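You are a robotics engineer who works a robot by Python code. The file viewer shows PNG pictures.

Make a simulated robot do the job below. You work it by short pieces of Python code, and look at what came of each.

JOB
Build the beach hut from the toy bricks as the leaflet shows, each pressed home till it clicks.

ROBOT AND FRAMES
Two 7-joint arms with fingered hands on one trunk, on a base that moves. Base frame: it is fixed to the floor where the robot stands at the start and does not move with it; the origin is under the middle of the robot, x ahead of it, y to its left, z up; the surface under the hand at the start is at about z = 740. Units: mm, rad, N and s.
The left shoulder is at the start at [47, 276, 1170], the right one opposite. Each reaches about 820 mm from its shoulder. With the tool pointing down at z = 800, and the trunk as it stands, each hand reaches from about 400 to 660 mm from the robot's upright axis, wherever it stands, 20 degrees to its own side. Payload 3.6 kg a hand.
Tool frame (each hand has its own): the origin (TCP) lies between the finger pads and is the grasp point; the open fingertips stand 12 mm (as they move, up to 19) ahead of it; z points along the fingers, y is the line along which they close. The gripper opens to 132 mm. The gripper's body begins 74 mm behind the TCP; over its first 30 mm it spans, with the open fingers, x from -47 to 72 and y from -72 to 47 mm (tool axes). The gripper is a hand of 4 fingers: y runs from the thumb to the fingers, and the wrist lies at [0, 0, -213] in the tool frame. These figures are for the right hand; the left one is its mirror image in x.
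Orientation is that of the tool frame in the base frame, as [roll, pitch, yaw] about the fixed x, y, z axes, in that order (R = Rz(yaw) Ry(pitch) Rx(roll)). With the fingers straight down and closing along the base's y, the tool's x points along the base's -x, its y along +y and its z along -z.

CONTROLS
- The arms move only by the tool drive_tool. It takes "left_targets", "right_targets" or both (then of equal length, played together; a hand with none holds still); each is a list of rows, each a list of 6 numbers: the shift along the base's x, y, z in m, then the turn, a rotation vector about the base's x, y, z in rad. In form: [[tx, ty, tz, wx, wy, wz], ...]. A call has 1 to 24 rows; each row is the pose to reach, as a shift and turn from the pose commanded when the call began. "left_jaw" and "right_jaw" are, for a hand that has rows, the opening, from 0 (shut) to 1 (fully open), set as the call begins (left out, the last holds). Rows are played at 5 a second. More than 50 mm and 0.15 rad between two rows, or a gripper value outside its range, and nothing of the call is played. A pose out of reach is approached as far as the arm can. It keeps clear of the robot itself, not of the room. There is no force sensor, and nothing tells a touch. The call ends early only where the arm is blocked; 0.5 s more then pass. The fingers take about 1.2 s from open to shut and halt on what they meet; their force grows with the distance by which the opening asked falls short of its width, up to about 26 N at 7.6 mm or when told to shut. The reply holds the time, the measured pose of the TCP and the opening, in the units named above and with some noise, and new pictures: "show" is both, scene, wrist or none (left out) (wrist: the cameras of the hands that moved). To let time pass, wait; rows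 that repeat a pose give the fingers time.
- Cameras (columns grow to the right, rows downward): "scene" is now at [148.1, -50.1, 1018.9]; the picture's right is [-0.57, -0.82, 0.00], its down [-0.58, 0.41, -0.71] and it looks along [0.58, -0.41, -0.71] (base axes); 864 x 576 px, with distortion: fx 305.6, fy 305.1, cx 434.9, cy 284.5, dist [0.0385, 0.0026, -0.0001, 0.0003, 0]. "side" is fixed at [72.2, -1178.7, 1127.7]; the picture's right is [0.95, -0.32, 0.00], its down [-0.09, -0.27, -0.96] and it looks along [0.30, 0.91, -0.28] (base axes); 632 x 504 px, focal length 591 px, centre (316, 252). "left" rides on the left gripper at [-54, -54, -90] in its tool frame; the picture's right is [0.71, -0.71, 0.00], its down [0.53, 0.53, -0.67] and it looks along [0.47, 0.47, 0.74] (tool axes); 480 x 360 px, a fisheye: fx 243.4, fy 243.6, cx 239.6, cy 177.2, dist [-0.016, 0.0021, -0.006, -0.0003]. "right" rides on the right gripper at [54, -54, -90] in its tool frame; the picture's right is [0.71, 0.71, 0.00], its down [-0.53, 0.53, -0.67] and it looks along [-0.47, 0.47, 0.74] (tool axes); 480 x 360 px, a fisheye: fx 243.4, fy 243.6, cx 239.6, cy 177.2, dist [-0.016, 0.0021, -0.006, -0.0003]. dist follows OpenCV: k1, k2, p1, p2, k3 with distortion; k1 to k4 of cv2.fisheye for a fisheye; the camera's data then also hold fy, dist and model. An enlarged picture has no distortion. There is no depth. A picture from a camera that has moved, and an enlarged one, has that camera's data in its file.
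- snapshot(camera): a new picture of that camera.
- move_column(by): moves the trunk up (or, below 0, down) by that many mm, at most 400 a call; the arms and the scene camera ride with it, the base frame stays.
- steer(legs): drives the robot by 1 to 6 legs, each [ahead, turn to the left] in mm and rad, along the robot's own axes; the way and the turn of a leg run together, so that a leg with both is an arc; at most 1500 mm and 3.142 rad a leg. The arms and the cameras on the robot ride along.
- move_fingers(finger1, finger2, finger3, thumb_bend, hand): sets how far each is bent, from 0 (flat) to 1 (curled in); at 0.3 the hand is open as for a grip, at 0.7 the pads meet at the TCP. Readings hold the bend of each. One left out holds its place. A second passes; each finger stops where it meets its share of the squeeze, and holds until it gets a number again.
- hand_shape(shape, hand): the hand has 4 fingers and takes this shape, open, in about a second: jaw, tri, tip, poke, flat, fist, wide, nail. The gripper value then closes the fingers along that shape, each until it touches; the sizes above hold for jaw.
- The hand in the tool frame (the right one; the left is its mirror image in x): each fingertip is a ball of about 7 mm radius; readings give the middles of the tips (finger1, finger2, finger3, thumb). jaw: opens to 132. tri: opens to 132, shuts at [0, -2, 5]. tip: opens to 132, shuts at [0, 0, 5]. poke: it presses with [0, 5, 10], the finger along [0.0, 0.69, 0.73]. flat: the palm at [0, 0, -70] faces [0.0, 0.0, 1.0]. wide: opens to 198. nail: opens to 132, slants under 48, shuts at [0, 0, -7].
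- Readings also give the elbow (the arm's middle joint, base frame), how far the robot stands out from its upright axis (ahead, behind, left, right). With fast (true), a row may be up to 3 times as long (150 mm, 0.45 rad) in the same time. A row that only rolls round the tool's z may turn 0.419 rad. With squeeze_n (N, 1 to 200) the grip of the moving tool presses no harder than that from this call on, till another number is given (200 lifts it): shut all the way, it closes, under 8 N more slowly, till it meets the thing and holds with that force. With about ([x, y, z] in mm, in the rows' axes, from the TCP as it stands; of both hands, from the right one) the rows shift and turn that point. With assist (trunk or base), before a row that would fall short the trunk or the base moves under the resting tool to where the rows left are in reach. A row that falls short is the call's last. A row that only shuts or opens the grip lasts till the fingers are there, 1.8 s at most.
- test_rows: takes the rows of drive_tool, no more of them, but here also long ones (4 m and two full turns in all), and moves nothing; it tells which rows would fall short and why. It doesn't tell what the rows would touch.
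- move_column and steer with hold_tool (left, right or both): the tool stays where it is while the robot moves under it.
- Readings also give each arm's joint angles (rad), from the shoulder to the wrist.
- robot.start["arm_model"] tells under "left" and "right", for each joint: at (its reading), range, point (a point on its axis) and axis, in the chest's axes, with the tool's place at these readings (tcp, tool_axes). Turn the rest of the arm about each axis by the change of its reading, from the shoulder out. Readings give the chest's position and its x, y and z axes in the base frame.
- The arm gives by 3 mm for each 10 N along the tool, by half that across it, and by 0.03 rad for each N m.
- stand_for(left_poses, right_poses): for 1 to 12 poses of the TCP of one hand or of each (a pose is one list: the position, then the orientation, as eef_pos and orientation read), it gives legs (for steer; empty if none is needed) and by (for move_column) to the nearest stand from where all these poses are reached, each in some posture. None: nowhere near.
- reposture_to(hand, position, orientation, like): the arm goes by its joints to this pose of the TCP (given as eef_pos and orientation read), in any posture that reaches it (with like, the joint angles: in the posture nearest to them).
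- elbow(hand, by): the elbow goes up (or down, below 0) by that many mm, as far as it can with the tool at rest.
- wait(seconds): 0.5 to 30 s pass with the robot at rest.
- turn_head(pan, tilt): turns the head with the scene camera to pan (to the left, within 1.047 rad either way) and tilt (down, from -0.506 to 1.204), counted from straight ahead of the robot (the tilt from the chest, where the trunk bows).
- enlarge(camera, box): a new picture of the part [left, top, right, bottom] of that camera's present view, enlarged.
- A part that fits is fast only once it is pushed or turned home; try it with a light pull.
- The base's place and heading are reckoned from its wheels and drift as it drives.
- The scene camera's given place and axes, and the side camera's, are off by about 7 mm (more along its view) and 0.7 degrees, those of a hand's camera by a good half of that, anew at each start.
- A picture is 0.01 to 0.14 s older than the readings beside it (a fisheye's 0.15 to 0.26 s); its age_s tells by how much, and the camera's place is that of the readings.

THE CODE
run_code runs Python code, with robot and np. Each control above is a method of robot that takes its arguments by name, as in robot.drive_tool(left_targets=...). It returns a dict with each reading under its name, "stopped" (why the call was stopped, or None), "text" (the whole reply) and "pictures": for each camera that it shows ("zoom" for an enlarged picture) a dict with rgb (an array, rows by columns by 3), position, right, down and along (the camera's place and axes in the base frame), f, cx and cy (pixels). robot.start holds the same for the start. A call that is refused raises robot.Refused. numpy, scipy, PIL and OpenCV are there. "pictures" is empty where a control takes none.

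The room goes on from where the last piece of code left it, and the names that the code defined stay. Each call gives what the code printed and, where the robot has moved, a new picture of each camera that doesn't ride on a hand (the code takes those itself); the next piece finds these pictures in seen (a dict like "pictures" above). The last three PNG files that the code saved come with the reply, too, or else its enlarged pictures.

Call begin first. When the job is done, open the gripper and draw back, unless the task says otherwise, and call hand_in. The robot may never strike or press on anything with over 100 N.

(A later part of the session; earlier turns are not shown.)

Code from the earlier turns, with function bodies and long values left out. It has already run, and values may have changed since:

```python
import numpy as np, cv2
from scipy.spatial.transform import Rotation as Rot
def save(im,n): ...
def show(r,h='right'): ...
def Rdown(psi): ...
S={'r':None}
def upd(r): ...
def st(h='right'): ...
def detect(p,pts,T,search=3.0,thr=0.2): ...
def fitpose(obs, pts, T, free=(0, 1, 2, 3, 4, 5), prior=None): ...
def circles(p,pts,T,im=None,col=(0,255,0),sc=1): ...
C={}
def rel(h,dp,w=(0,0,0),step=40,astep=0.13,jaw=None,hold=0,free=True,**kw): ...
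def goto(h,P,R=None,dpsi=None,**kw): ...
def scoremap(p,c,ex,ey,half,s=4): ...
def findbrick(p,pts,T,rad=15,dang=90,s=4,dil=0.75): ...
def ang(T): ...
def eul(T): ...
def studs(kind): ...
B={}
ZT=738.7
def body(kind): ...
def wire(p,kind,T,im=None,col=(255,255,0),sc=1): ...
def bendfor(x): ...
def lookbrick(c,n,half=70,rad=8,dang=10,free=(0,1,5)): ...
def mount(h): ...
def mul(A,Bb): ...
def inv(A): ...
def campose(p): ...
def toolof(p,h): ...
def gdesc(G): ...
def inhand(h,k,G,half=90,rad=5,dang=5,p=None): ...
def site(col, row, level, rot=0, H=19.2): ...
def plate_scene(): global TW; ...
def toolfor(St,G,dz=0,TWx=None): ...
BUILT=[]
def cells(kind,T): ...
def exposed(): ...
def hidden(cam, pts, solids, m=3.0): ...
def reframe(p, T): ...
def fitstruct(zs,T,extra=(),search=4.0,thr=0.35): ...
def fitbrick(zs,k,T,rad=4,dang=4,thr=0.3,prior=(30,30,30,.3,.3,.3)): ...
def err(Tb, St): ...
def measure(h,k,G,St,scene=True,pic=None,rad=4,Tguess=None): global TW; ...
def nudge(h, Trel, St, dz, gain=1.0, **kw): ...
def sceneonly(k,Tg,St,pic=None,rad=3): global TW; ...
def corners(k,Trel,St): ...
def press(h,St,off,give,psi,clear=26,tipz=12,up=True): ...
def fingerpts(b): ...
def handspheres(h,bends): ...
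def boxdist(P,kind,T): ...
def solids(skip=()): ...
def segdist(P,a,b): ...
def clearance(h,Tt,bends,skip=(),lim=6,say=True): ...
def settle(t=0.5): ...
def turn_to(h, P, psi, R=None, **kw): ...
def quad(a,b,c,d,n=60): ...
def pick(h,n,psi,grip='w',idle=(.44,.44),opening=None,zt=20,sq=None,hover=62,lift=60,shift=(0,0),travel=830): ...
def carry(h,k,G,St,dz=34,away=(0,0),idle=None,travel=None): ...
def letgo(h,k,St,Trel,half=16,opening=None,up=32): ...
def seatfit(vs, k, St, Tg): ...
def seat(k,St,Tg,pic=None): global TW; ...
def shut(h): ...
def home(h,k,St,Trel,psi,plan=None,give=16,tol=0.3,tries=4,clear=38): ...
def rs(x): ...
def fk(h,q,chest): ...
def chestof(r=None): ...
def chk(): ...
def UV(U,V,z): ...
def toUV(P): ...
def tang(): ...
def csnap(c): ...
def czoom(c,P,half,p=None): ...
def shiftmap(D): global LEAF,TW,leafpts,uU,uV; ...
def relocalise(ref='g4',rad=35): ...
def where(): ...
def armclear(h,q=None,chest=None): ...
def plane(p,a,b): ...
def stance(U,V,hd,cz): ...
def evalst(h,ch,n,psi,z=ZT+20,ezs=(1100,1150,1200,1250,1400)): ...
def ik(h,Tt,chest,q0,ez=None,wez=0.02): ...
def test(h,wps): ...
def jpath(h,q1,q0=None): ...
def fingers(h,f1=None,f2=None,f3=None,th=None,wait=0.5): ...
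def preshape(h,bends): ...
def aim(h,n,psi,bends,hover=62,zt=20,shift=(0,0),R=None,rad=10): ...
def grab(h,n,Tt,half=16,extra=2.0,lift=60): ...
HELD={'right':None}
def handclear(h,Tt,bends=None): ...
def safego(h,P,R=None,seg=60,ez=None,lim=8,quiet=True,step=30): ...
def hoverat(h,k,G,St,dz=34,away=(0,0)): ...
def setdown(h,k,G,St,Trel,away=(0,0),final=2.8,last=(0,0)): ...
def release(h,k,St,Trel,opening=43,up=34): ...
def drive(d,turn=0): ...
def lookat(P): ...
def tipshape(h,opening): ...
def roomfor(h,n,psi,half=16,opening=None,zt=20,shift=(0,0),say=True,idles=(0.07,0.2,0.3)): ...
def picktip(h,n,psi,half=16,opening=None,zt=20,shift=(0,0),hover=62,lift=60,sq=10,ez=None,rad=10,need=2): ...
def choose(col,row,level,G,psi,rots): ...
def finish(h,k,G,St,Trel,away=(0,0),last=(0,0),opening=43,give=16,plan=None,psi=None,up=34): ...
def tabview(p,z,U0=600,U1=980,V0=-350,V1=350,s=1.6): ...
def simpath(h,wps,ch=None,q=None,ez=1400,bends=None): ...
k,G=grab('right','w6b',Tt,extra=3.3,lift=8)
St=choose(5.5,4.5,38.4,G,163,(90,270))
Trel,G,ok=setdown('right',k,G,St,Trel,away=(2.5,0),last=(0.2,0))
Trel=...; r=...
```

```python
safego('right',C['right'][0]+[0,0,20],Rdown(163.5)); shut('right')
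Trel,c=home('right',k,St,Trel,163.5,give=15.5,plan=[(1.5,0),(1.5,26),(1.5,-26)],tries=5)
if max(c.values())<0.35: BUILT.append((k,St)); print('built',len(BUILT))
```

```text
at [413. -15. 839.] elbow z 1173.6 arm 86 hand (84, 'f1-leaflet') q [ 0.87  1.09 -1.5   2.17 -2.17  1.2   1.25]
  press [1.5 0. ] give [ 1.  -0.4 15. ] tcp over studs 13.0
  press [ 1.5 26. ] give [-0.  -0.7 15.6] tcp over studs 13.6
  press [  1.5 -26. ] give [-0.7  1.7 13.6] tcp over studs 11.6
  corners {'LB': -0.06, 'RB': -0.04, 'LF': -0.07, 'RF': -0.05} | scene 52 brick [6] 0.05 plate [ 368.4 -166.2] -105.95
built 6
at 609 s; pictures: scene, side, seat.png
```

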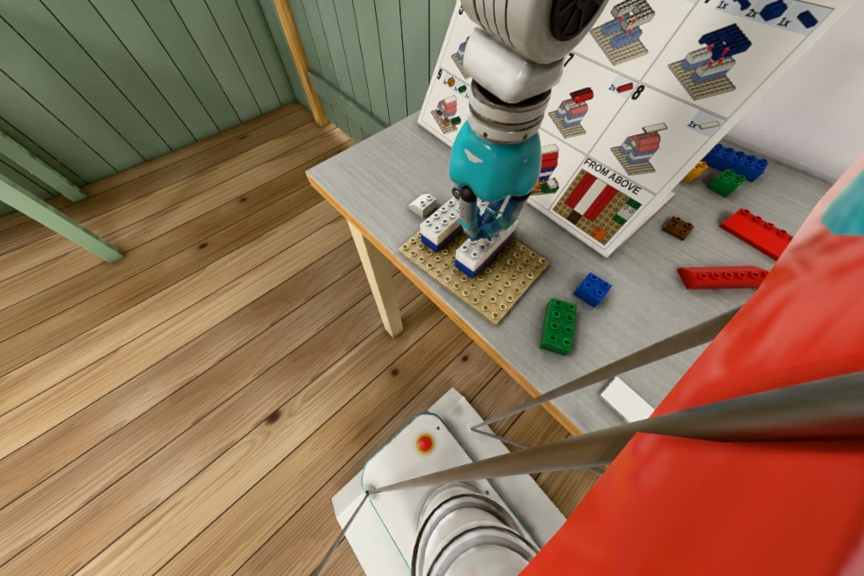

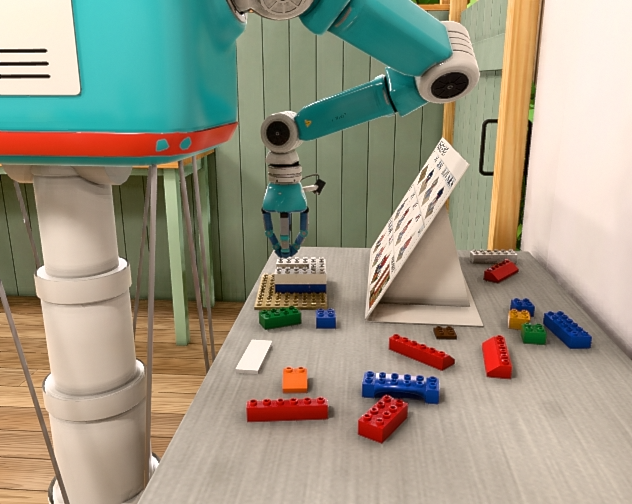

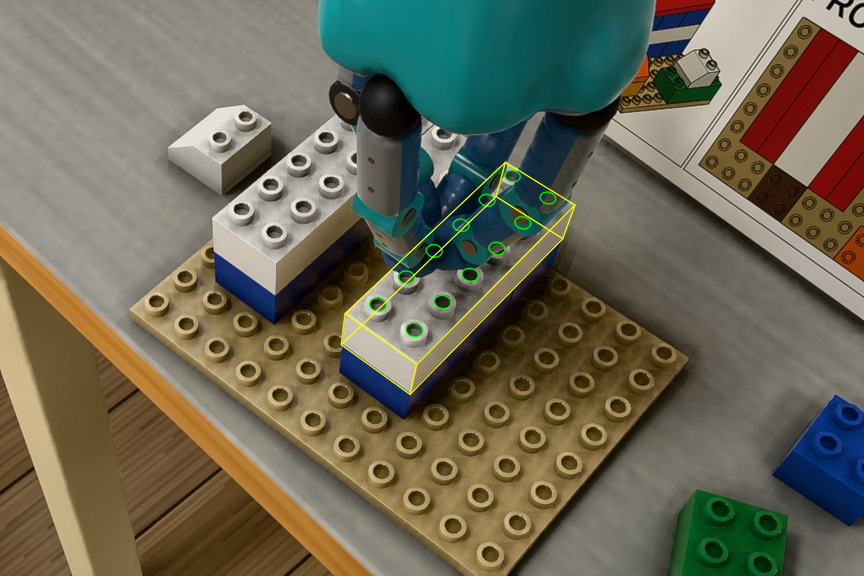

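```python
lib19 = r'''
def grasppose(n,psi,tilt=0,roll=0,zc=15,shift=(0,0)):
    # tilt: about the closing line; roll: about the tool's x; zc: height of the tips' middles over the table
    k,T=B[n]; psi=ang(T)+90*round((psi-ang(T))/90)
    R=Rdown(psi)@Rot.from_euler('yx',[tilt,roll],degrees=True).as_matrix()
    c=np.array([*(T[0]+T[1]@[shift[0],shift[1],0])[:2],ZT+zc])
    return (c-5*R[:,2],R)
def aim2(h,n,bends,hover=40,ez=None,need=1,**g):
    k,T=B[n]; Tt=grasppose(n,**g)
    safego(h,Tt[0]+[0,0,hover],Tt[1],seg=35,step=18,ez=ez); settle()
    T2,z=lookbrick(h,n,half=88 if k[1]!='2' else 60,rad=10,dang=10)
    save(wire(z,k,T2,circles(z,studs(k),T2,sc=1.5),sc=1.5),'pick.png')
    if np.linalg.norm(T2[0]-T[0])<4: T2=((T2[0]+T[0])/2,T2[1])
    B[n]=(k,T2); Tt=grasppose(n,**g)
    res=clearance(h,Tt,bends,skip=[n],lim=10)
    if min(v[0] for v in res.values())<need: raise Exception('too tight')
    return Tt
def grab2(h,n,Tt,steps=((.595,.595),(.615,.612),(.645,.622)),up=8):
    k,T=B[n]
    goto(h,Tt[0]+[0,0,20],Tt[1],step=12); goto(h,Tt[0],step=6); settle()
    G=mul(inv(tuple(C[h][:2])),T)
    G,z,Tb,nn,e=inhand(h,k,G,half=90 if k[1]!='2' else 60,rad=6); print('  before',gdesc(G),nn); g0=G[0][2]
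    for a,b in steps: r=fingers(h,None,a,None,b)
    rel(h,[0,0,up],step=4); r=settle(1.5); show(r,h)
    G,z,Tb,nn,e=inhand(h,k,G,half=90 if k[1]!='2' else 60,rad=9); print('  in hand',gdesc(G),nn,e.max().round(2))
    save(wire(z,k,Tb,circles(z,studs(k),Tb,sc=1.5),sc=1.5),'pick.png')
    if G[0][2]>g0+3.5: raise Exception('brick did not come up')
    del B[n]; HELD[h]=(k,G)
    return k,G
'''
open('lib19.py','w').write(lib19); exec(lib19)
for tl in (-7,0,7):
    Tt=grasppose('b2b',251,tilt=tl,zc=14); print(tl,toUV(Tt[0]-213*Tt[1][:,2]).round(0),handclear('right',Tt,[0,.56,0,.56])); clearance('right',Tt,[0,.56,0,.56],skip=['b2b'],lim=25)
```

```text
-7 [802. -56. 969.] (34, 'th-leaflet')
  clearance {'f1': (11.4, 'table'), 'f2': (6.5, 'table'), 'f3': (12.1, 'g2'), 'th': (6.5, 'table')}
0 [803. -83. 971.] (36, 'th-leaflet')
  clearance {'f1': (23.5, 'table'), 'f2': (6.5, 'table'), 'f3': (0.1, 'g2'), 'th': (6.5, 'table')}
7 [ 804. -110.  969.] (36, 'cam-leaflet')
  clearance {'f2': (6.5, 'table'), 'f3': (-7.8, 'g2'), 'th': (6.5, 'table')}
at 609 s; pictures: none, as the robot has not moved
```

```python
bends=[0,.56,0,.56]
safego('right',UV(430,20,950),Rdown(190),ez=1220)
safego('right',UV(560,20,1075),Rdown(220))
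preshape('right',bends)
safego('right',UV(820,-50,1075),Rdown(240))
safego('right',UV(825,-70,860),Rdown(250),seg=45)
Tt=aim2('right','b2b',bends,psi=251,tilt=-7,zc=14); st()
k,G=grab2('right','b2b',Tt)
```

```text
at [430.  20. 950.] elbow z 1345.3 arm 177 hand (148, 'f1-leaflet') q [ 1.63  1.2  -2.05  2.26 -1.77  0.92  0.77]
  at [ 560.   20. 1075.] elbow z 1384.0 arm 125 hand (127, 'f2-leaflet') q [ 1.86  1.74 -2.    2.2  -1.4   1.22 -0.41]
  at [ 820.  -50. 1075.] elbow z 1359.9 arm 32 hand (33, 'f2-wall') q [ 1.72  2.06 -2.03  1.59 -1.29  1.31 -1.71]
  at [825. -70. 860.] elbow z 1304.5 arm 28 hand (27, 'f2-wall') q [ 1.07  1.66 -2.12  1.41 -0.93  0.58 -2.08]
  at [803. -82. 798.] elbow z 1262.0 arm 40 hand (29, 'f2-wall') q [ 0.98  1.46 -2.15  1.32 -0.96  0.57 -1.99]
b2b score 0.72 4 [ 721.63 -382.43  762.4 ] [  0.     0.   -18.62] err 0.06
  clearance {'f2': (6.5, 'table'), 'th': (6.5, 'table')}
right t 631.9 p [ 721.6 -375.3  796.3] psi -108.9 z [-0.04  -0.12  -0.992] w 88.9 q [0.977, 1.464, -2.147, 1.316, -0.958, 0.569, -1.988] el [607.1, -429.1, 1262.0]
  before (array([ 1.99, -0.85, -4.51]), 'tilt', array([0.1 , 7.05]), 'yaw 89.94') 4
fingers 86.8 [0.01, 0.62, 0.04, 0.63] [[98.1, -0.1, -12.7], [-0.1, 19.3, 6.6], [-96.3, 0.1, -11.3], [-0.6, -21.1, 5.2]]
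  in hand (array([ 1.93, -0.63, -3.41]), 'tilt', array([1.38, 6.97]), 'yaw 89.73') 4 0.01
at 641 s; pictures: scene, side, pick.png
```

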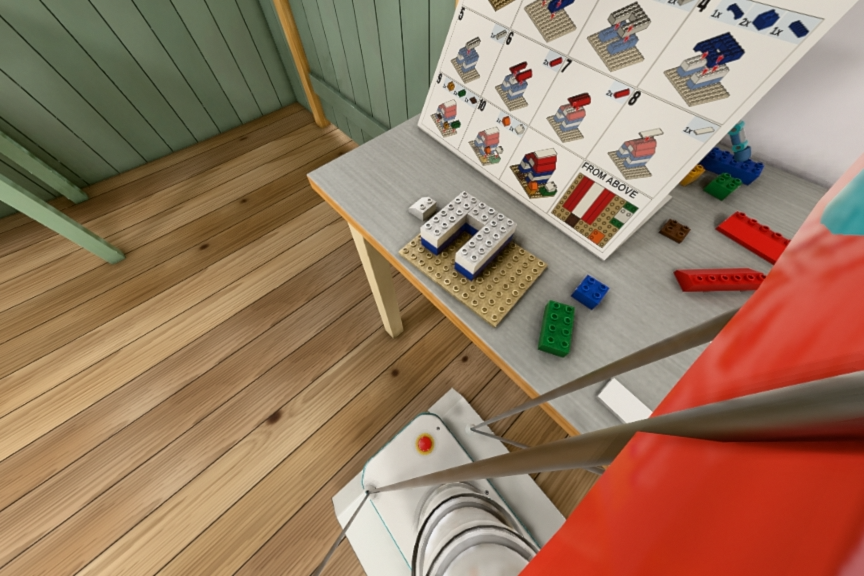

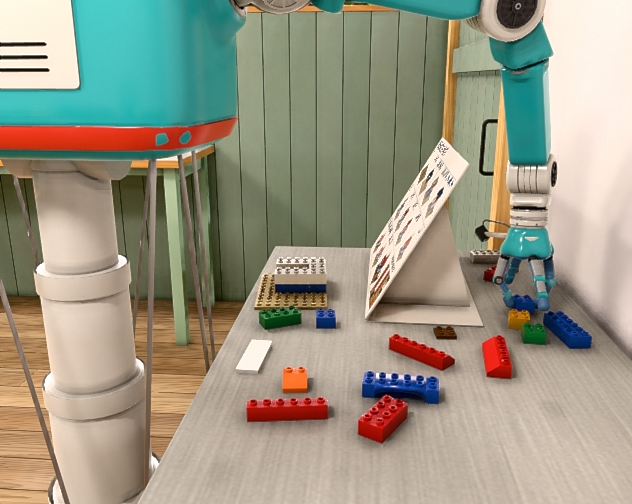

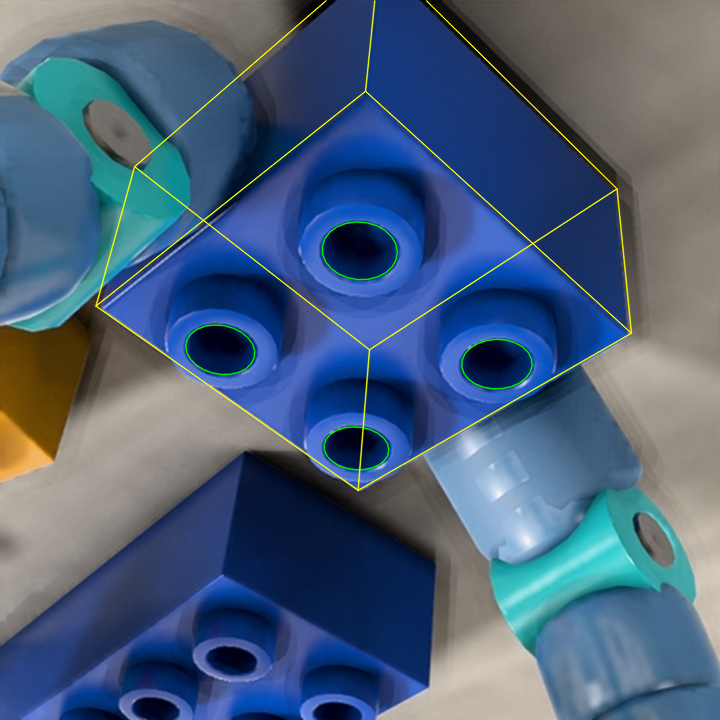

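```python
safego('right',C['right'][0]+[0,0,45],seg=25,step=12)
safego('right',UV(825,-70,870),Rdown(250),seg=40,step=18)
safego('right',UV(820,-50,1075),Rdown(245),seg=55,step=20)
safego('right',UV(580,20,1075),Rdown(245),step=25)
safego('right',UV(460,30,990),step=25)
safego('right',UV(410,40,890),step=25)
settle(); G,z,Tb,nn,e=inhand('right',k,G,half=60); print(gdesc(G)); HELD['right']=(k,G)
St=choose(1.5,4.5,57.6,G,253,(0,90,180,270))
Trel,G=hoverat('right',k,G,St,dz=25)
```

```text
at [803. -88. 811.] elbow z 1276.0 arm 51 hand (48, 'th-leaflet') q [ 1.02  1.52 -2.16  1.37 -1.    0.58 -1.96]
  at [825. -70. 870.] elbow z 1307.5 arm 28 hand (35, 'f2-wall') q [ 1.07  1.7  -2.08  1.44 -0.97  0.62 -2.06]
  at [ 820.  -50. 1075.] elbow z 1367.3 arm 28 hand (35, 'f2-wall') q [ 1.36  2.05 -1.72  1.6  -1.23  1.26 -1.81]
  at [ 580.   20. 1075.] elbow z 1357.0 arm 81 hand (48, 'brick-leaflet') q [ 1.39  1.79 -1.48  2.17 -1.4   1.31 -0.91]
  at [460.  30. 990.] elbow z 1313.7 arm 120 hand (105, 'f2-leaflet') q [ 1.34  1.39 -1.59  2.26 -1.68  1.19 -0.4 ]
  at [410.  40. 890.] elbow z 1243.3 arm 161 hand (152, 'f2-leaflet') q [ 1.2   1.09 -1.67  2.1  -1.92  1.1  -0.22]
(array([ 2.23, -0.48, -3.27]), 'tilt', array([1.33, 6.88]), 'yaw 89.64')
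  at [407.  39. 890.] elbow z 1240.0 arm 164 hand (153, 'f2-leaflet') q [ 1.24  1.03 -1.68  2.   -1.74  1.16 -0.47]
  at [407.  39. 829.] elbow z 1203.5 arm 130 hand (124, 'f2-leaflet') q [ 1.13  0.94 -1.71  1.86 -1.84  1.09 -0.48]
  off [-0.68 -0.65 26.07] deg [-0.1  -0.25 -0.09] | hand 42/0.04 scene 62/0.03 brick [4, 4] 0.03
  in hand (array([ 2.18, -0.4 , -3.16]), 'tilt', array([1.2, 6.8]), 'yaw 89.71')
fingers 86.8 [0.01, 0.62, 0.04, 0.63] [[98.1, -0.1, -12.7], [-0.1, 19.3, 6.6], [-96.3, 0.1, -11.3], [-0.6, -21.1, 5.2]]
  clearance {'f2': (7.3, 'built4'), 'th': (6.8, 'built4')}
at 662 s; pictures: scene, side, place.png
```

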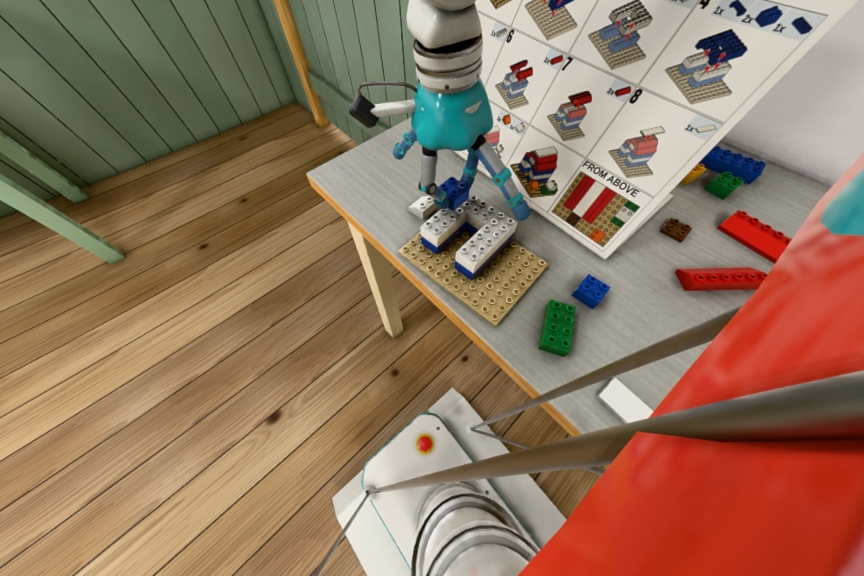

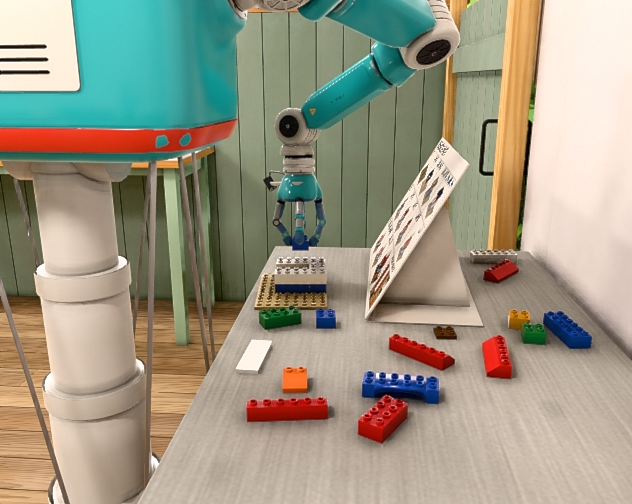

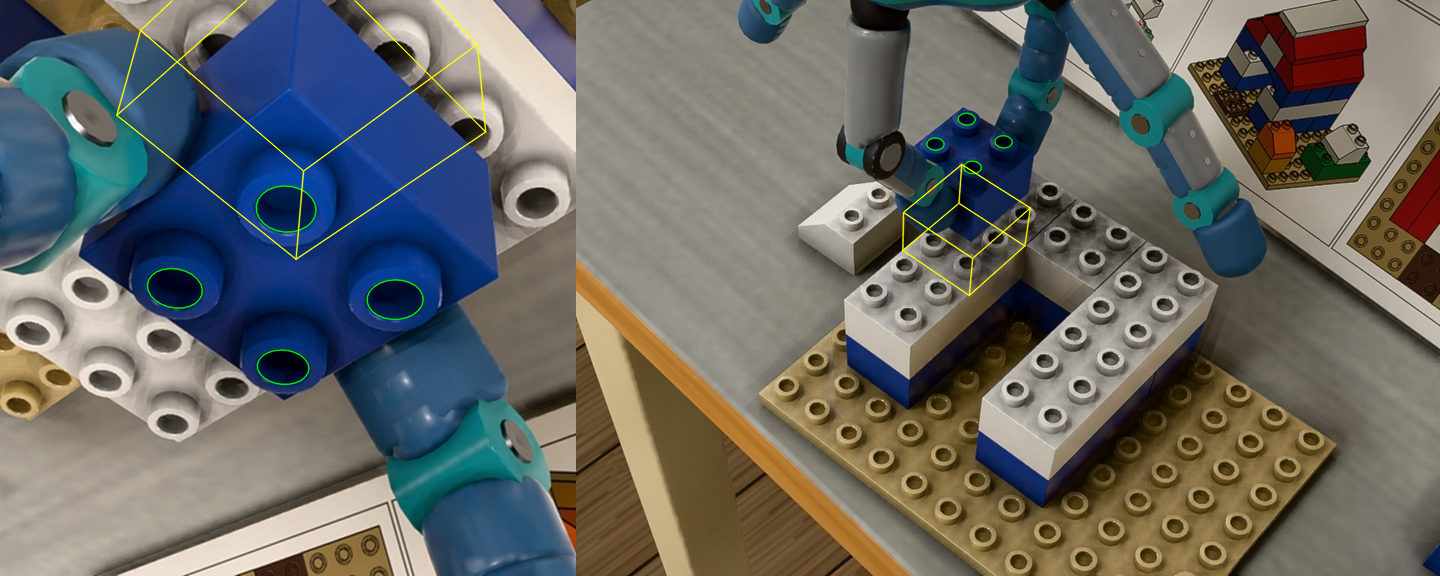

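```python
Trel,G,ok=finish('right',k,G,St,Trel,give=13,psi=253.8); print(ok,len(BUILT))
```

```text
off [-0.32  0.1   8.5 ] deg [ 0.23  0.11 -0.08] | hand 49/0.05 scene 59/0.03 brick [4, 4] 0.02
  off [-0.1   0.78  7.76] deg [ 0.2   0.11 -0.06] | hand 50/0.04 scene 59/0.03 brick [4, 4] 0.03
  off [0.1  0.13 3.48] deg [-0.18 -0.12  0.1 ] | hand 48/0.04 scene 57/0.03 brick [4, 4] 0.02
True (array([ 1.99, -0.27, -3.5 ]), 'tilt', array([1.27, 7.  ]), 'yaw 89.41')
  off [0.1  0.07 3.44] deg [-0.15 -0.22 -0.02] | hand 61/0.04 scene 60/0.03 brick [4, 3] 0.03
  corners {'RF': 3.49, 'LF': 3.43, 'RB': 3.45, 'LB': 3.39}
  press [0 0] give [-0.9  1.4 13.5] tcp over studs 14.0
  corners {'RF': 0.2, 'LF': 0.25, 'RB': 0.25, 'LB': 0.3} | scene 63 brick [4] 0.02 plate [ 367.8 -165.8] -105.75
  press [-0.6  0.3] give [ 1.4  0.7 13.5] tcp over studs 14.0
  corners {'RF': 0.12, 'LF': 0.14, 'RB': 0.14, 'LB': 0.16} | scene 63 brick [4] 0.04 plate [ 367.8 -165.7] -105.74
  arm clearance 136
True 7
at 687 s; pictures: scene, side, place.png, seat.png
```

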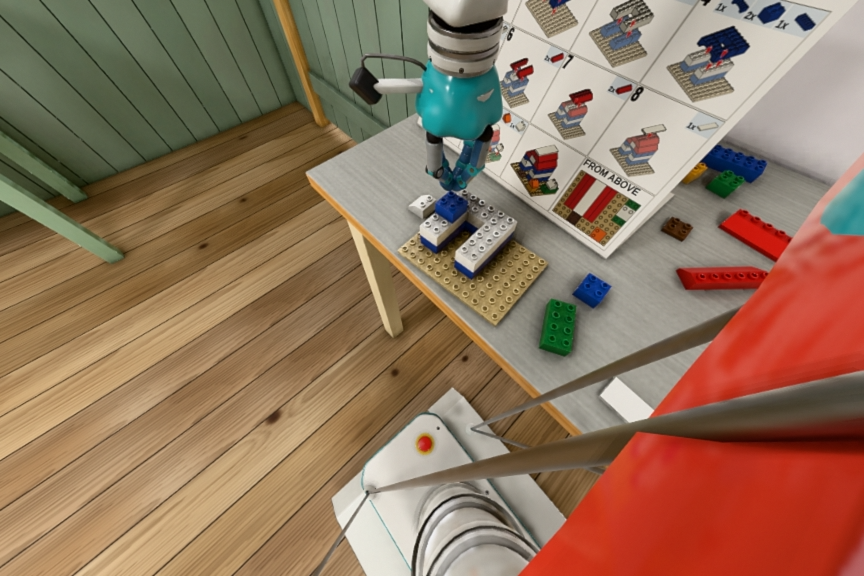

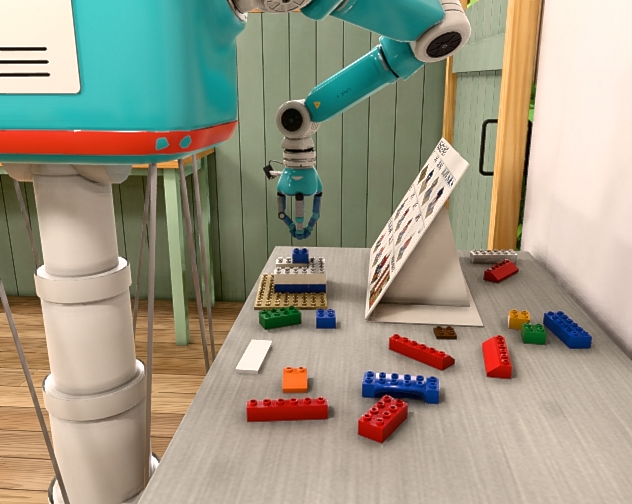

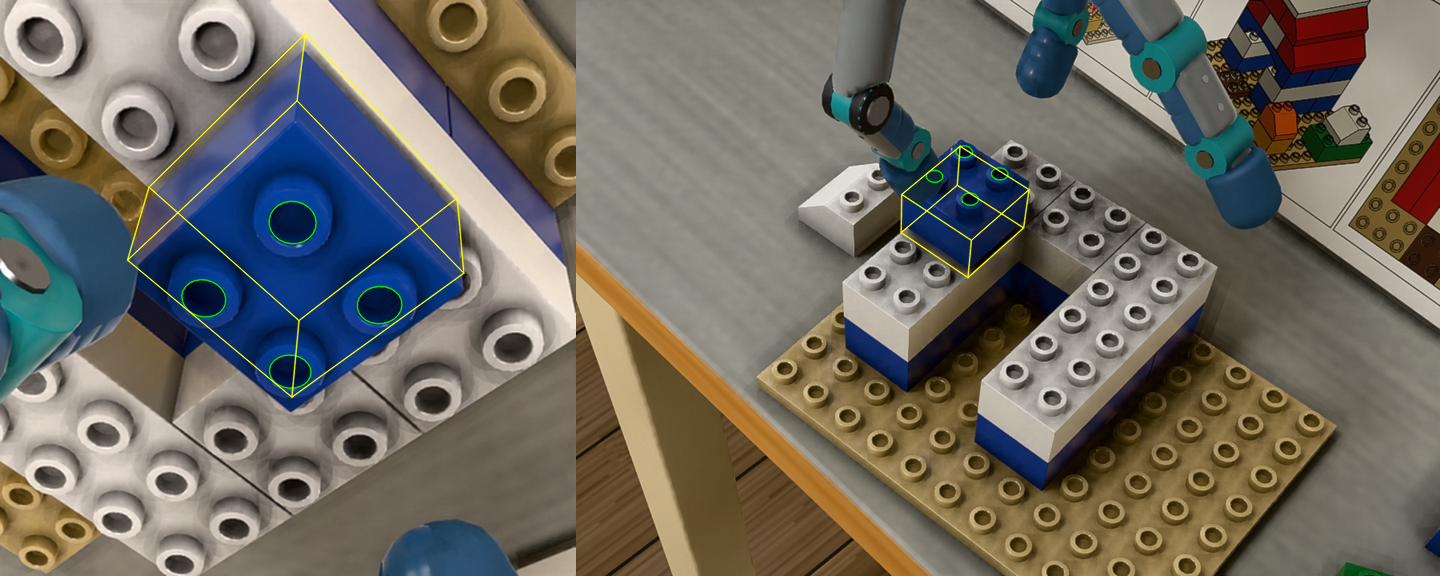

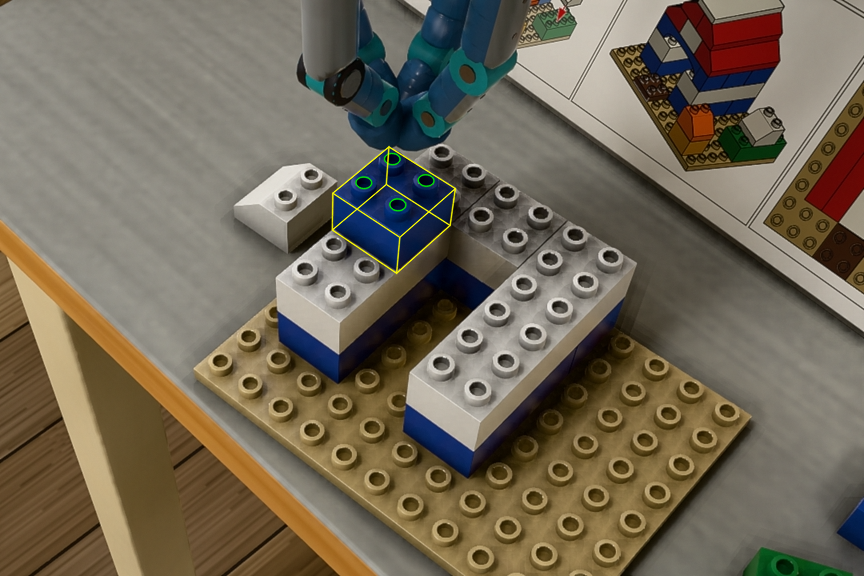

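```python
safego('right',UV(420,-20,900),Rdown(220)); r=upd(robot.elbow(hand='right',by=-60))
drive(-100); drive(-100); lookat(UV(450,-150,750)); relocalise()
def remap(ns,rad=10):
    p=csnap('scene')
    for n in ns:
        kk,T=B[n]; z=czoom('scene',T[0],55,p); T2,scv=findbrick(z,studs(kk),T,rad=rad,dang=12); d=detect(z,studs(kk),T2,2,0.25)
        if scv>0.4 and len(d)>=2:
            T2,e=fitpose([(z,d)],studs(kk),T2,free=(0,1,5)); B[n]=(kk,T2)
        print('  ',n,round(scv,2),len(d),'moved',(T2[0]-T[0])[:2].round(1),round(ang(T2)-ang(T),1),'UV',toUV(T2[0])[:2].round(0))
remap(['b2a','arch','red4','ra','rb','rc','or','br'])
roomfor('right','b2a',253); roomfor('right','b2a',163)
for ps in (65,245): roomfor('right','arch',ps,half=48)
Tt=grasppose('b2a',253,zc=14.5); clearance('right',Tt,[0,.57,0,.57],skip=['b2a'],lim=15)
```

```text
at [420. -20. 900.] elbow z 1243.4 arm 142 hand (142, 'f2-leaflet') q [ 1.1   1.2  -1.63  2.32 -2.05  1.16  0.33]
base UV [ 129. -397.] heading 87.4
[419. -18. 900.] elbow [ 649. -188. 1178.] 95
base UV [ 129. -491.] heading 87.6
[419. -13. 901.] elbow [ 600. -234. 1175.] 122
  ref g4 0.69 [-0.2 -0.   0. ] 0.0
  drift at plate [-0.4  0.2  0. ] 0.06 66 0.04 z 749.8
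base UV [ 129. -491.] heading 87.6
   b2a 0.65 4 moved [-0.1 -0.8] 0.0 UV [ 470. -163.]
   arch 0.62 12 moved [-0.4 -2. ] -1.7 UV [ 581. -377.]
   red4 0.63 8 moved [-0.3 -0.1] 0.1 UV [ 559. -451.]
   ra 0.56 6 moved [-0.2 -0.4] -0.1 UV [ 617. -266.]
   rb 0.51 6 moved [-0.2 -0.5] -0.0 UV [ 721. -276.]
   rc 0.56 5 moved [-0.3  0.1] -0.1 UV [ 444. -435.]
   or 0.66 2 moved [-0.2 -0.1] 0.0 UV [ 445. -370.]
   br 0.62 4 moved [-0.1 -0.4] -0.0 UV [ 660. -188.]
  room b2a 254 {'f1': (-3.3, 'plate'), 'f2': (7.5, 'table'), 'f3': (7.5, 'table'), 'th': (-1.2, 'g4')}
  room b2a 164 {'f1': (-4.0, 'leaflet'), 'f2': (7.5, 'table'), 'f3': (-11.7, 'g4'), 'th': (7.5, 'table')}
  room arch 63 {'f1': (-10.1, 'red4'), 'f2': (7.2, 'table'), 'f3': (7.5, 'table'), 'th': (7.2, 'table')}
  room arch 243 {'f1': (7.5, 'table'), 'f2': (7.2, 'table'), 'f3': (-10.1, 'red4'), 'th': (7.2, 'table')}
  clearance {'f1': (13.5, 'plate'), 'f2': (7.0, 'table'), 'th': (-0.3, 'g4')}
at 697 s; pictures: scene, side, 1314_zoom.png, 1315_zoom.png, 1316_zoom.png
```

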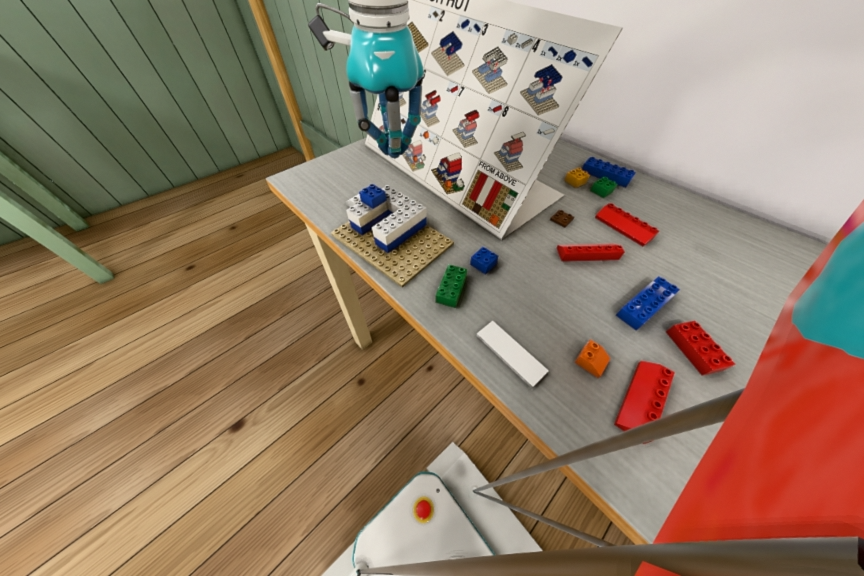

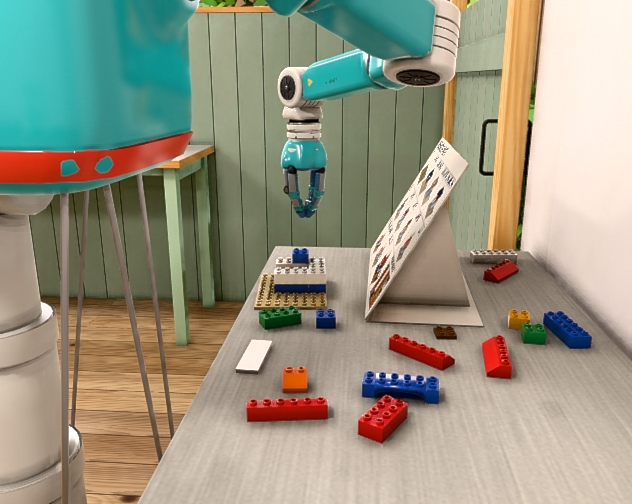

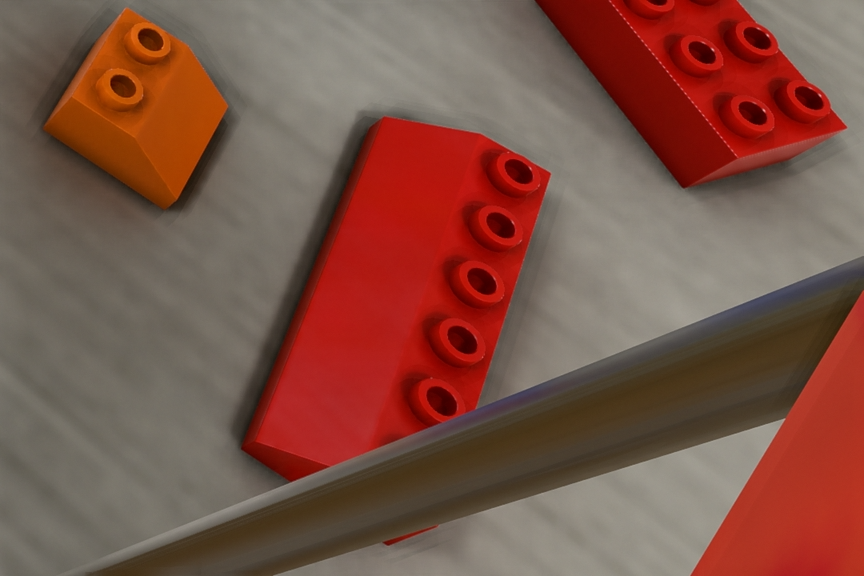

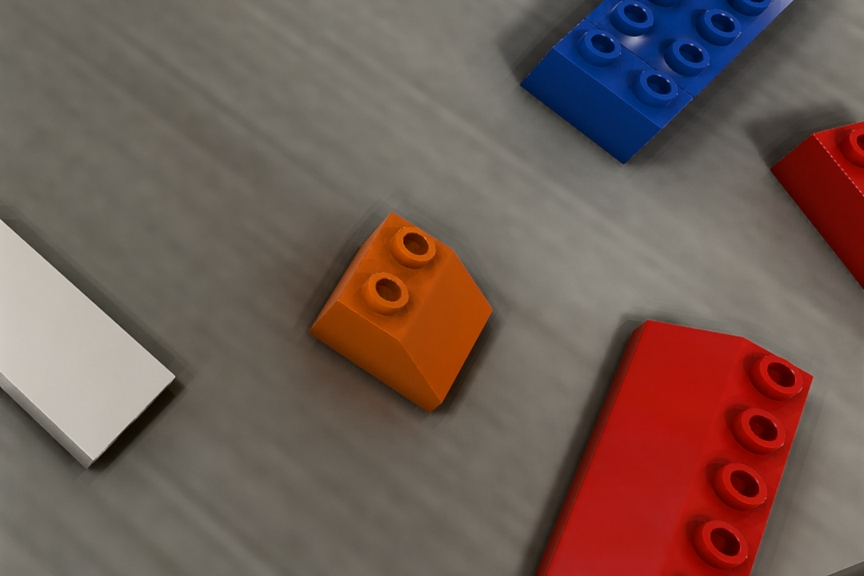

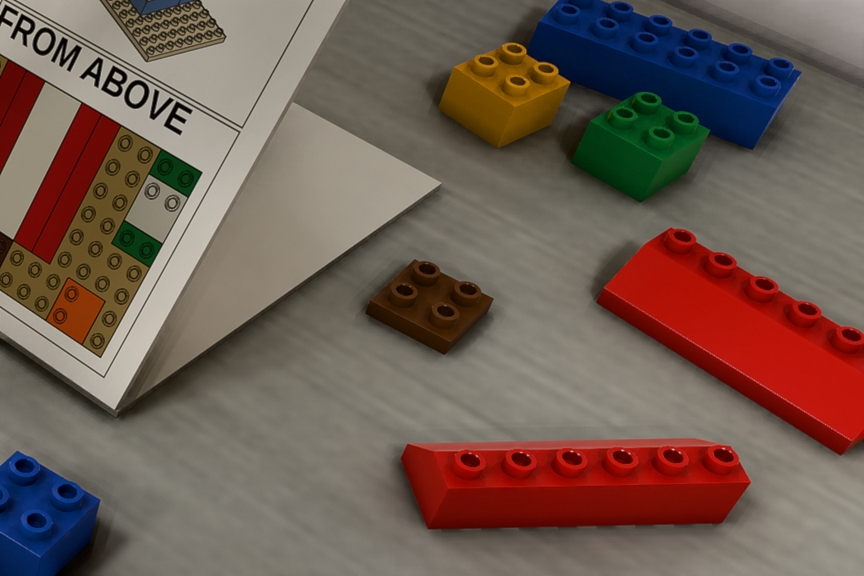

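```python
bends=[.535,.56,0,.56]
for tl in (-7,7):
    Tt=grasppose('b2a',163,tilt=tl,zc=14.5); print(tl,handclear('right',Tt,bends)); clearance('right',Tt,bends,skip=['b2a'],lim=15)
safego('right',UV(450,-150,860),Rdown(163),ez=1130)
preshape('right',bends)
Tt=aim2('right','b2a',bends,psi=163,tilt=-7,zc=14.5); st()
k,G=grab2('right','b2a',Tt)
```

```text
-7 (18, 'f1-leaflet')
  clearance {'f1': (2.9, 'table'), 'f2': (7.0, 'table'), 'f3': (12.2, 'g4'), 'th': (7.0, 'table')}
7 (27, 'f1-leaflet')
  clearance {'f1': (11.1, 'table'), 'f2': (7.0, 'table'), 'f3': (-7.5, 'g4'), 'th': (7.0, 'table')}
  at [ 450. -150.  860.] elbow z 1149.2 arm 119 hand (107, 'f1-leaflet') q [ 0.65  1.1  -1.07  2.   -2.05  1.36  0.9 ]
  at [ 470. -163.  798.] elbow z 1128.7 arm 72 hand (38, 'f1-leaflet') q [ 0.51  1.1  -1.07  1.85 -2.02  1.11  0.69]
b2a score 0.70 4 [ 384.73 -329.22  762.89] [  0.     0.   -16.01] err 0.09
  clearance {'f1': (2.9, 'table'), 'f2': (7.0, 'table'), 'th': (7.0, 'table')}
right t 707.3 p [ 382.4 -328.1  798.2] psi 164.0 z [-0.117  0.037 -0.992] w 30.6 q [0.511, 1.103, -1.073, 1.848, -2.023, 1.112, 0.688] el [501.1, -584.3, 1131.7]
  before (array([-1.59,  1.32, -3.6 ]), 'tilt', array([-0.16,  7.02]), 'yaw 0.07') 4
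fingers 25.6 [0.53, 0.62, 0.0, 0.62] [[34.9, -0.5, 5.4], [-0.1, 19.1, 5.9], [-99.7, 0.0, -12.9], [-0.2, -20.4, 6.4]]
  in hand (array([-1.72, -0.84, -3.28]), 'tilt', array([0.74, 6.9 ]), 'yaw 0.21') 4 0.0
at 717 s; pictures: scene, side, pick.png
```

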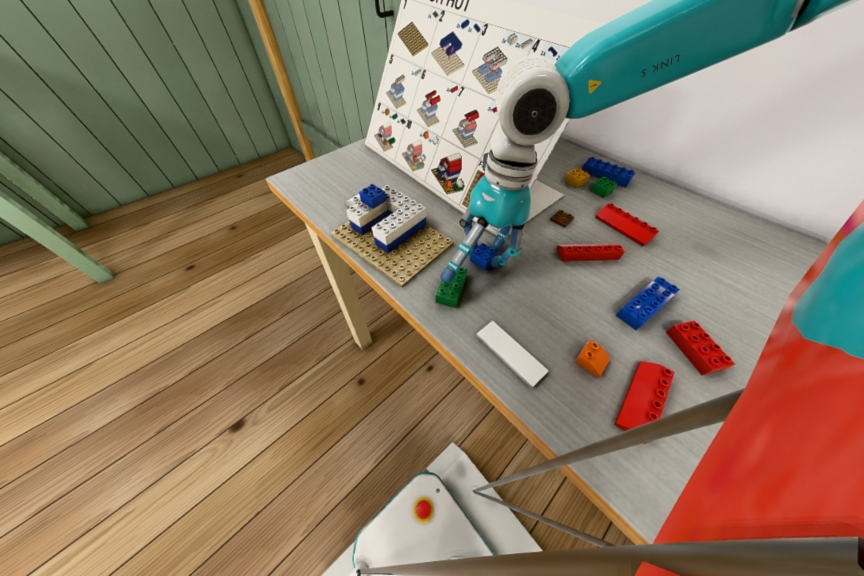

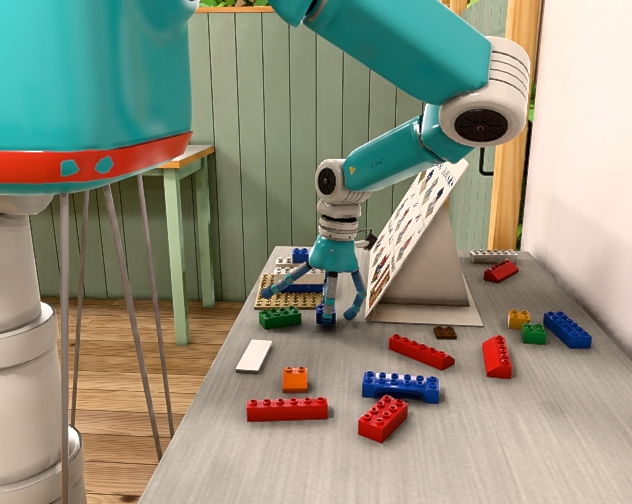

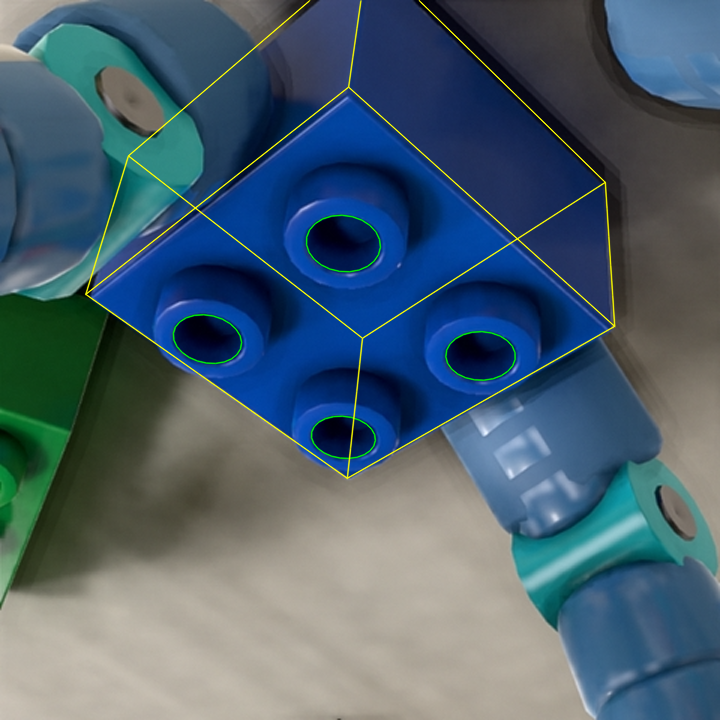

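```python
bn=np.clip(S['r']['right_bend'],0,.7)
for ps in (73,163,253):
    St=choose(5.5,4.5,57.6,G,ps,(0,90,180,270)); print(ps); clearance('right',toolfor(St,G,3),bn,lim=12)
safego('right',C['right'][0]+[0,0,110],step=18)
St=choose(5.5,4.5,57.6,G,163,(0,90,180,270))
Trel,G=hoverat('right',k,G,St,dz=25)
```

```text
73
  clearance {'f2': (6.9, 'built5'), 'th': (6.6, 'built5')}
163
  clearance {'f1': (2.8, 'built5'), 'f2': (9.9, 'built5'), 'th': (8.6, 'built5')}
253
  clearance {'f1': (0.3, 'built6'), 'f2': (6.9, 'built5'), 'th': (6.6, 'built5')}
  at [ 471. -162.  876.] elbow z 1173.0 arm 82 hand (26, 'f1-leaflet') q [ 0.58  1.23 -0.98  2.02 -1.89  1.24  0.74]
  at [413. -23. 876.] elbow z 1142.9 arm 106 hand (79, 'f1-leaflet') q [ 0.88  0.84 -1.04  1.47 -1.83  1.35  0.58]
  at [413. -23. 829.] elbow z 1121.5 arm 98 hand (104, 'f1-leaflet') q [ 0.83  0.78 -1.07  1.37 -1.88  1.27  0.53]
  off [-0.66 -0.73 25.24] deg [0.15 0.25 0.11] | hand 29/0.07 scene 58/0.04 brick [4, 4] 0.07
  in hand (array([-1.62, -0.74, -3.34]), 'tilt', array([0.77, 7.2 ]), 'yaw -0.01')
fingers 25.6 [0.53, 0.62, 0.0, 0.62] [[34.9, -0.5, 5.4], [-0.1, 19.1, 5.9], [-99.7, 0.0, -12.9], [-0.1, -20.9, 4.9]]
  clearance {'f1': (2.7, 'built5'), 'f2': (9.9, 'built5'), 'th': (8.6, 'built5')}
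at 724 s; pictures: scene, side, place.png
```

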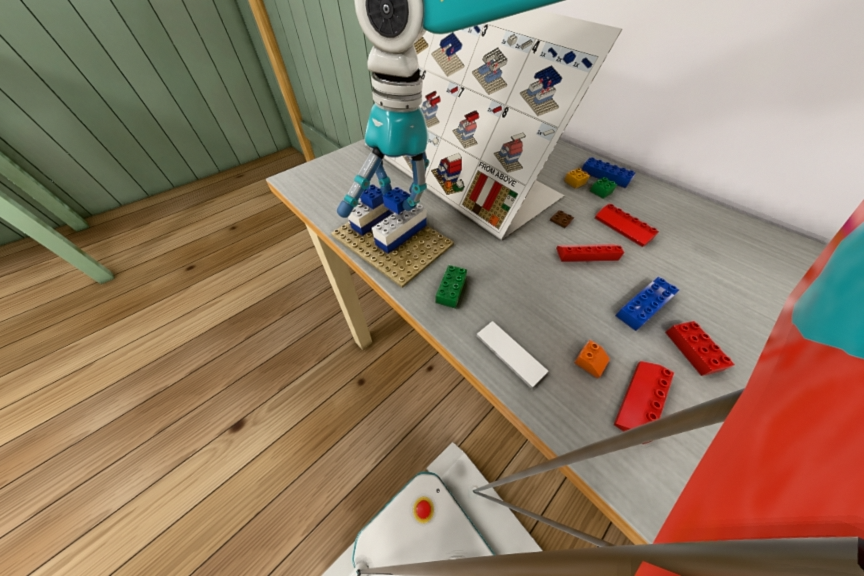

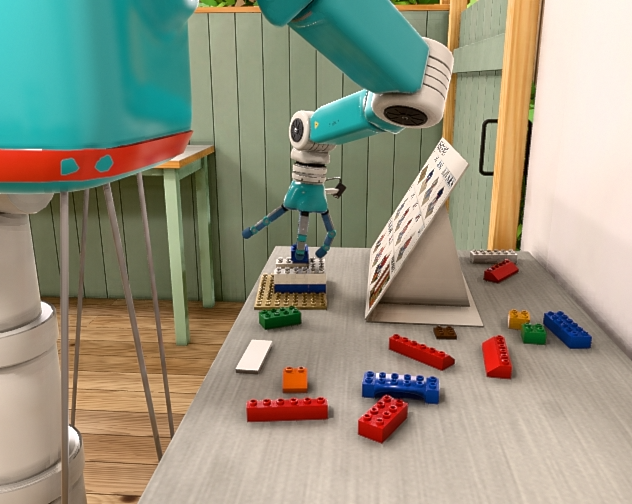

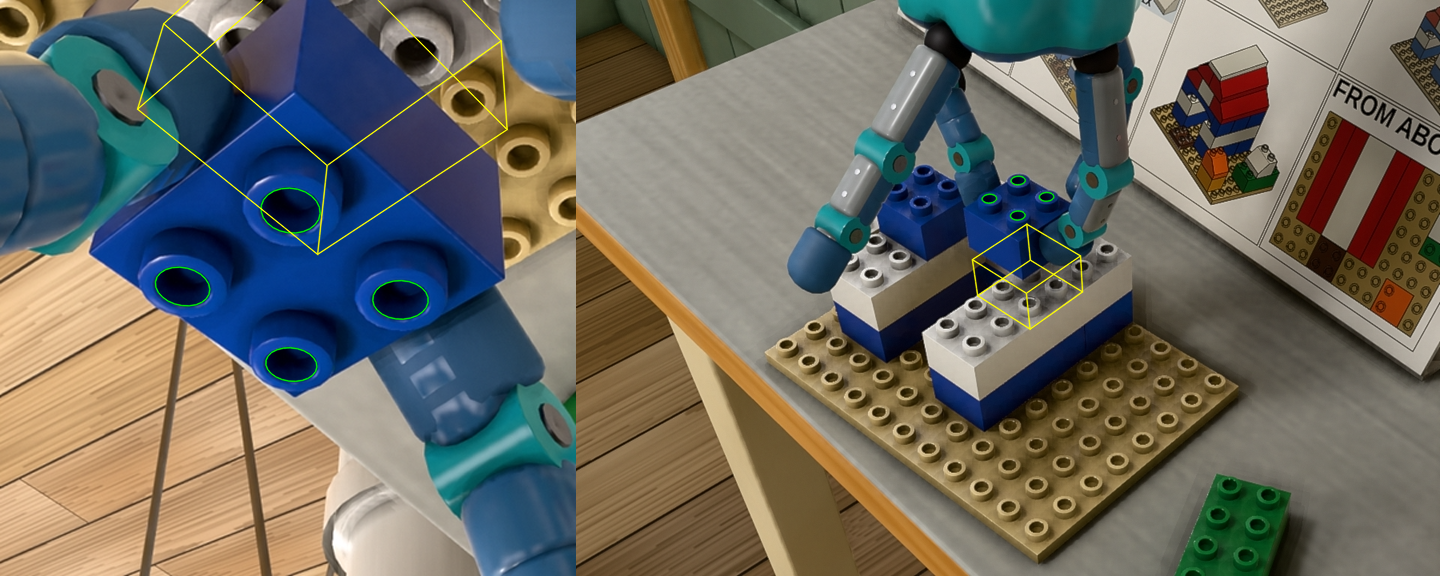

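```python
Trel,G,ok=finish('right',k,G,St,Trel,give=14,psi=163.8,opening=40,plan=[(1,0)]); print(ok,len(BUILT))
```

```text
off [0.17 0.73 9.6 ] deg [ 0.48 -0.24  0.05] | hand 22/0.08 scene 48/0.04 brick [4, 4] 0.05
  off [-0.34  0.29  7.76] deg [-0.43 -0.28  0.05] | hand 21/0.10 scene 48/0.05 brick [4, 4] 0.06
  off [ 0.01 -0.    3.67] deg [ 0.39  0.19 -0.15] | hand 23/0.06 scene 49/0.05 brick [4, 4] 0.05
True (array([-1.66, -0.65, -3.44]), 'tilt', array([0.79, 7.42]), 'yaw 0.12')
  off [-0.08 -0.02  3.59] deg [ 0.28  0.24 -0.12] | hand 47/0.05 scene 56/0.05 brick [4, 4] 0.04
  corners {'RF': 3.52, 'LF': 3.58, 'RB': 3.59, 'LB': 3.66}
  press [1 0] give [-0.5  0.9 13.9] tcp over studs 13.4
  corners {'RF': 0.06, 'LF': 0.04, 'RB': 0.08, 'LB': 0.06} | scene 57 brick [4] 0.08 plate [ 367.7 -165.8] -105.58
  arm clearance 103
True 8
at 744 s; pictures: scene, side, place.png, seat.png
```

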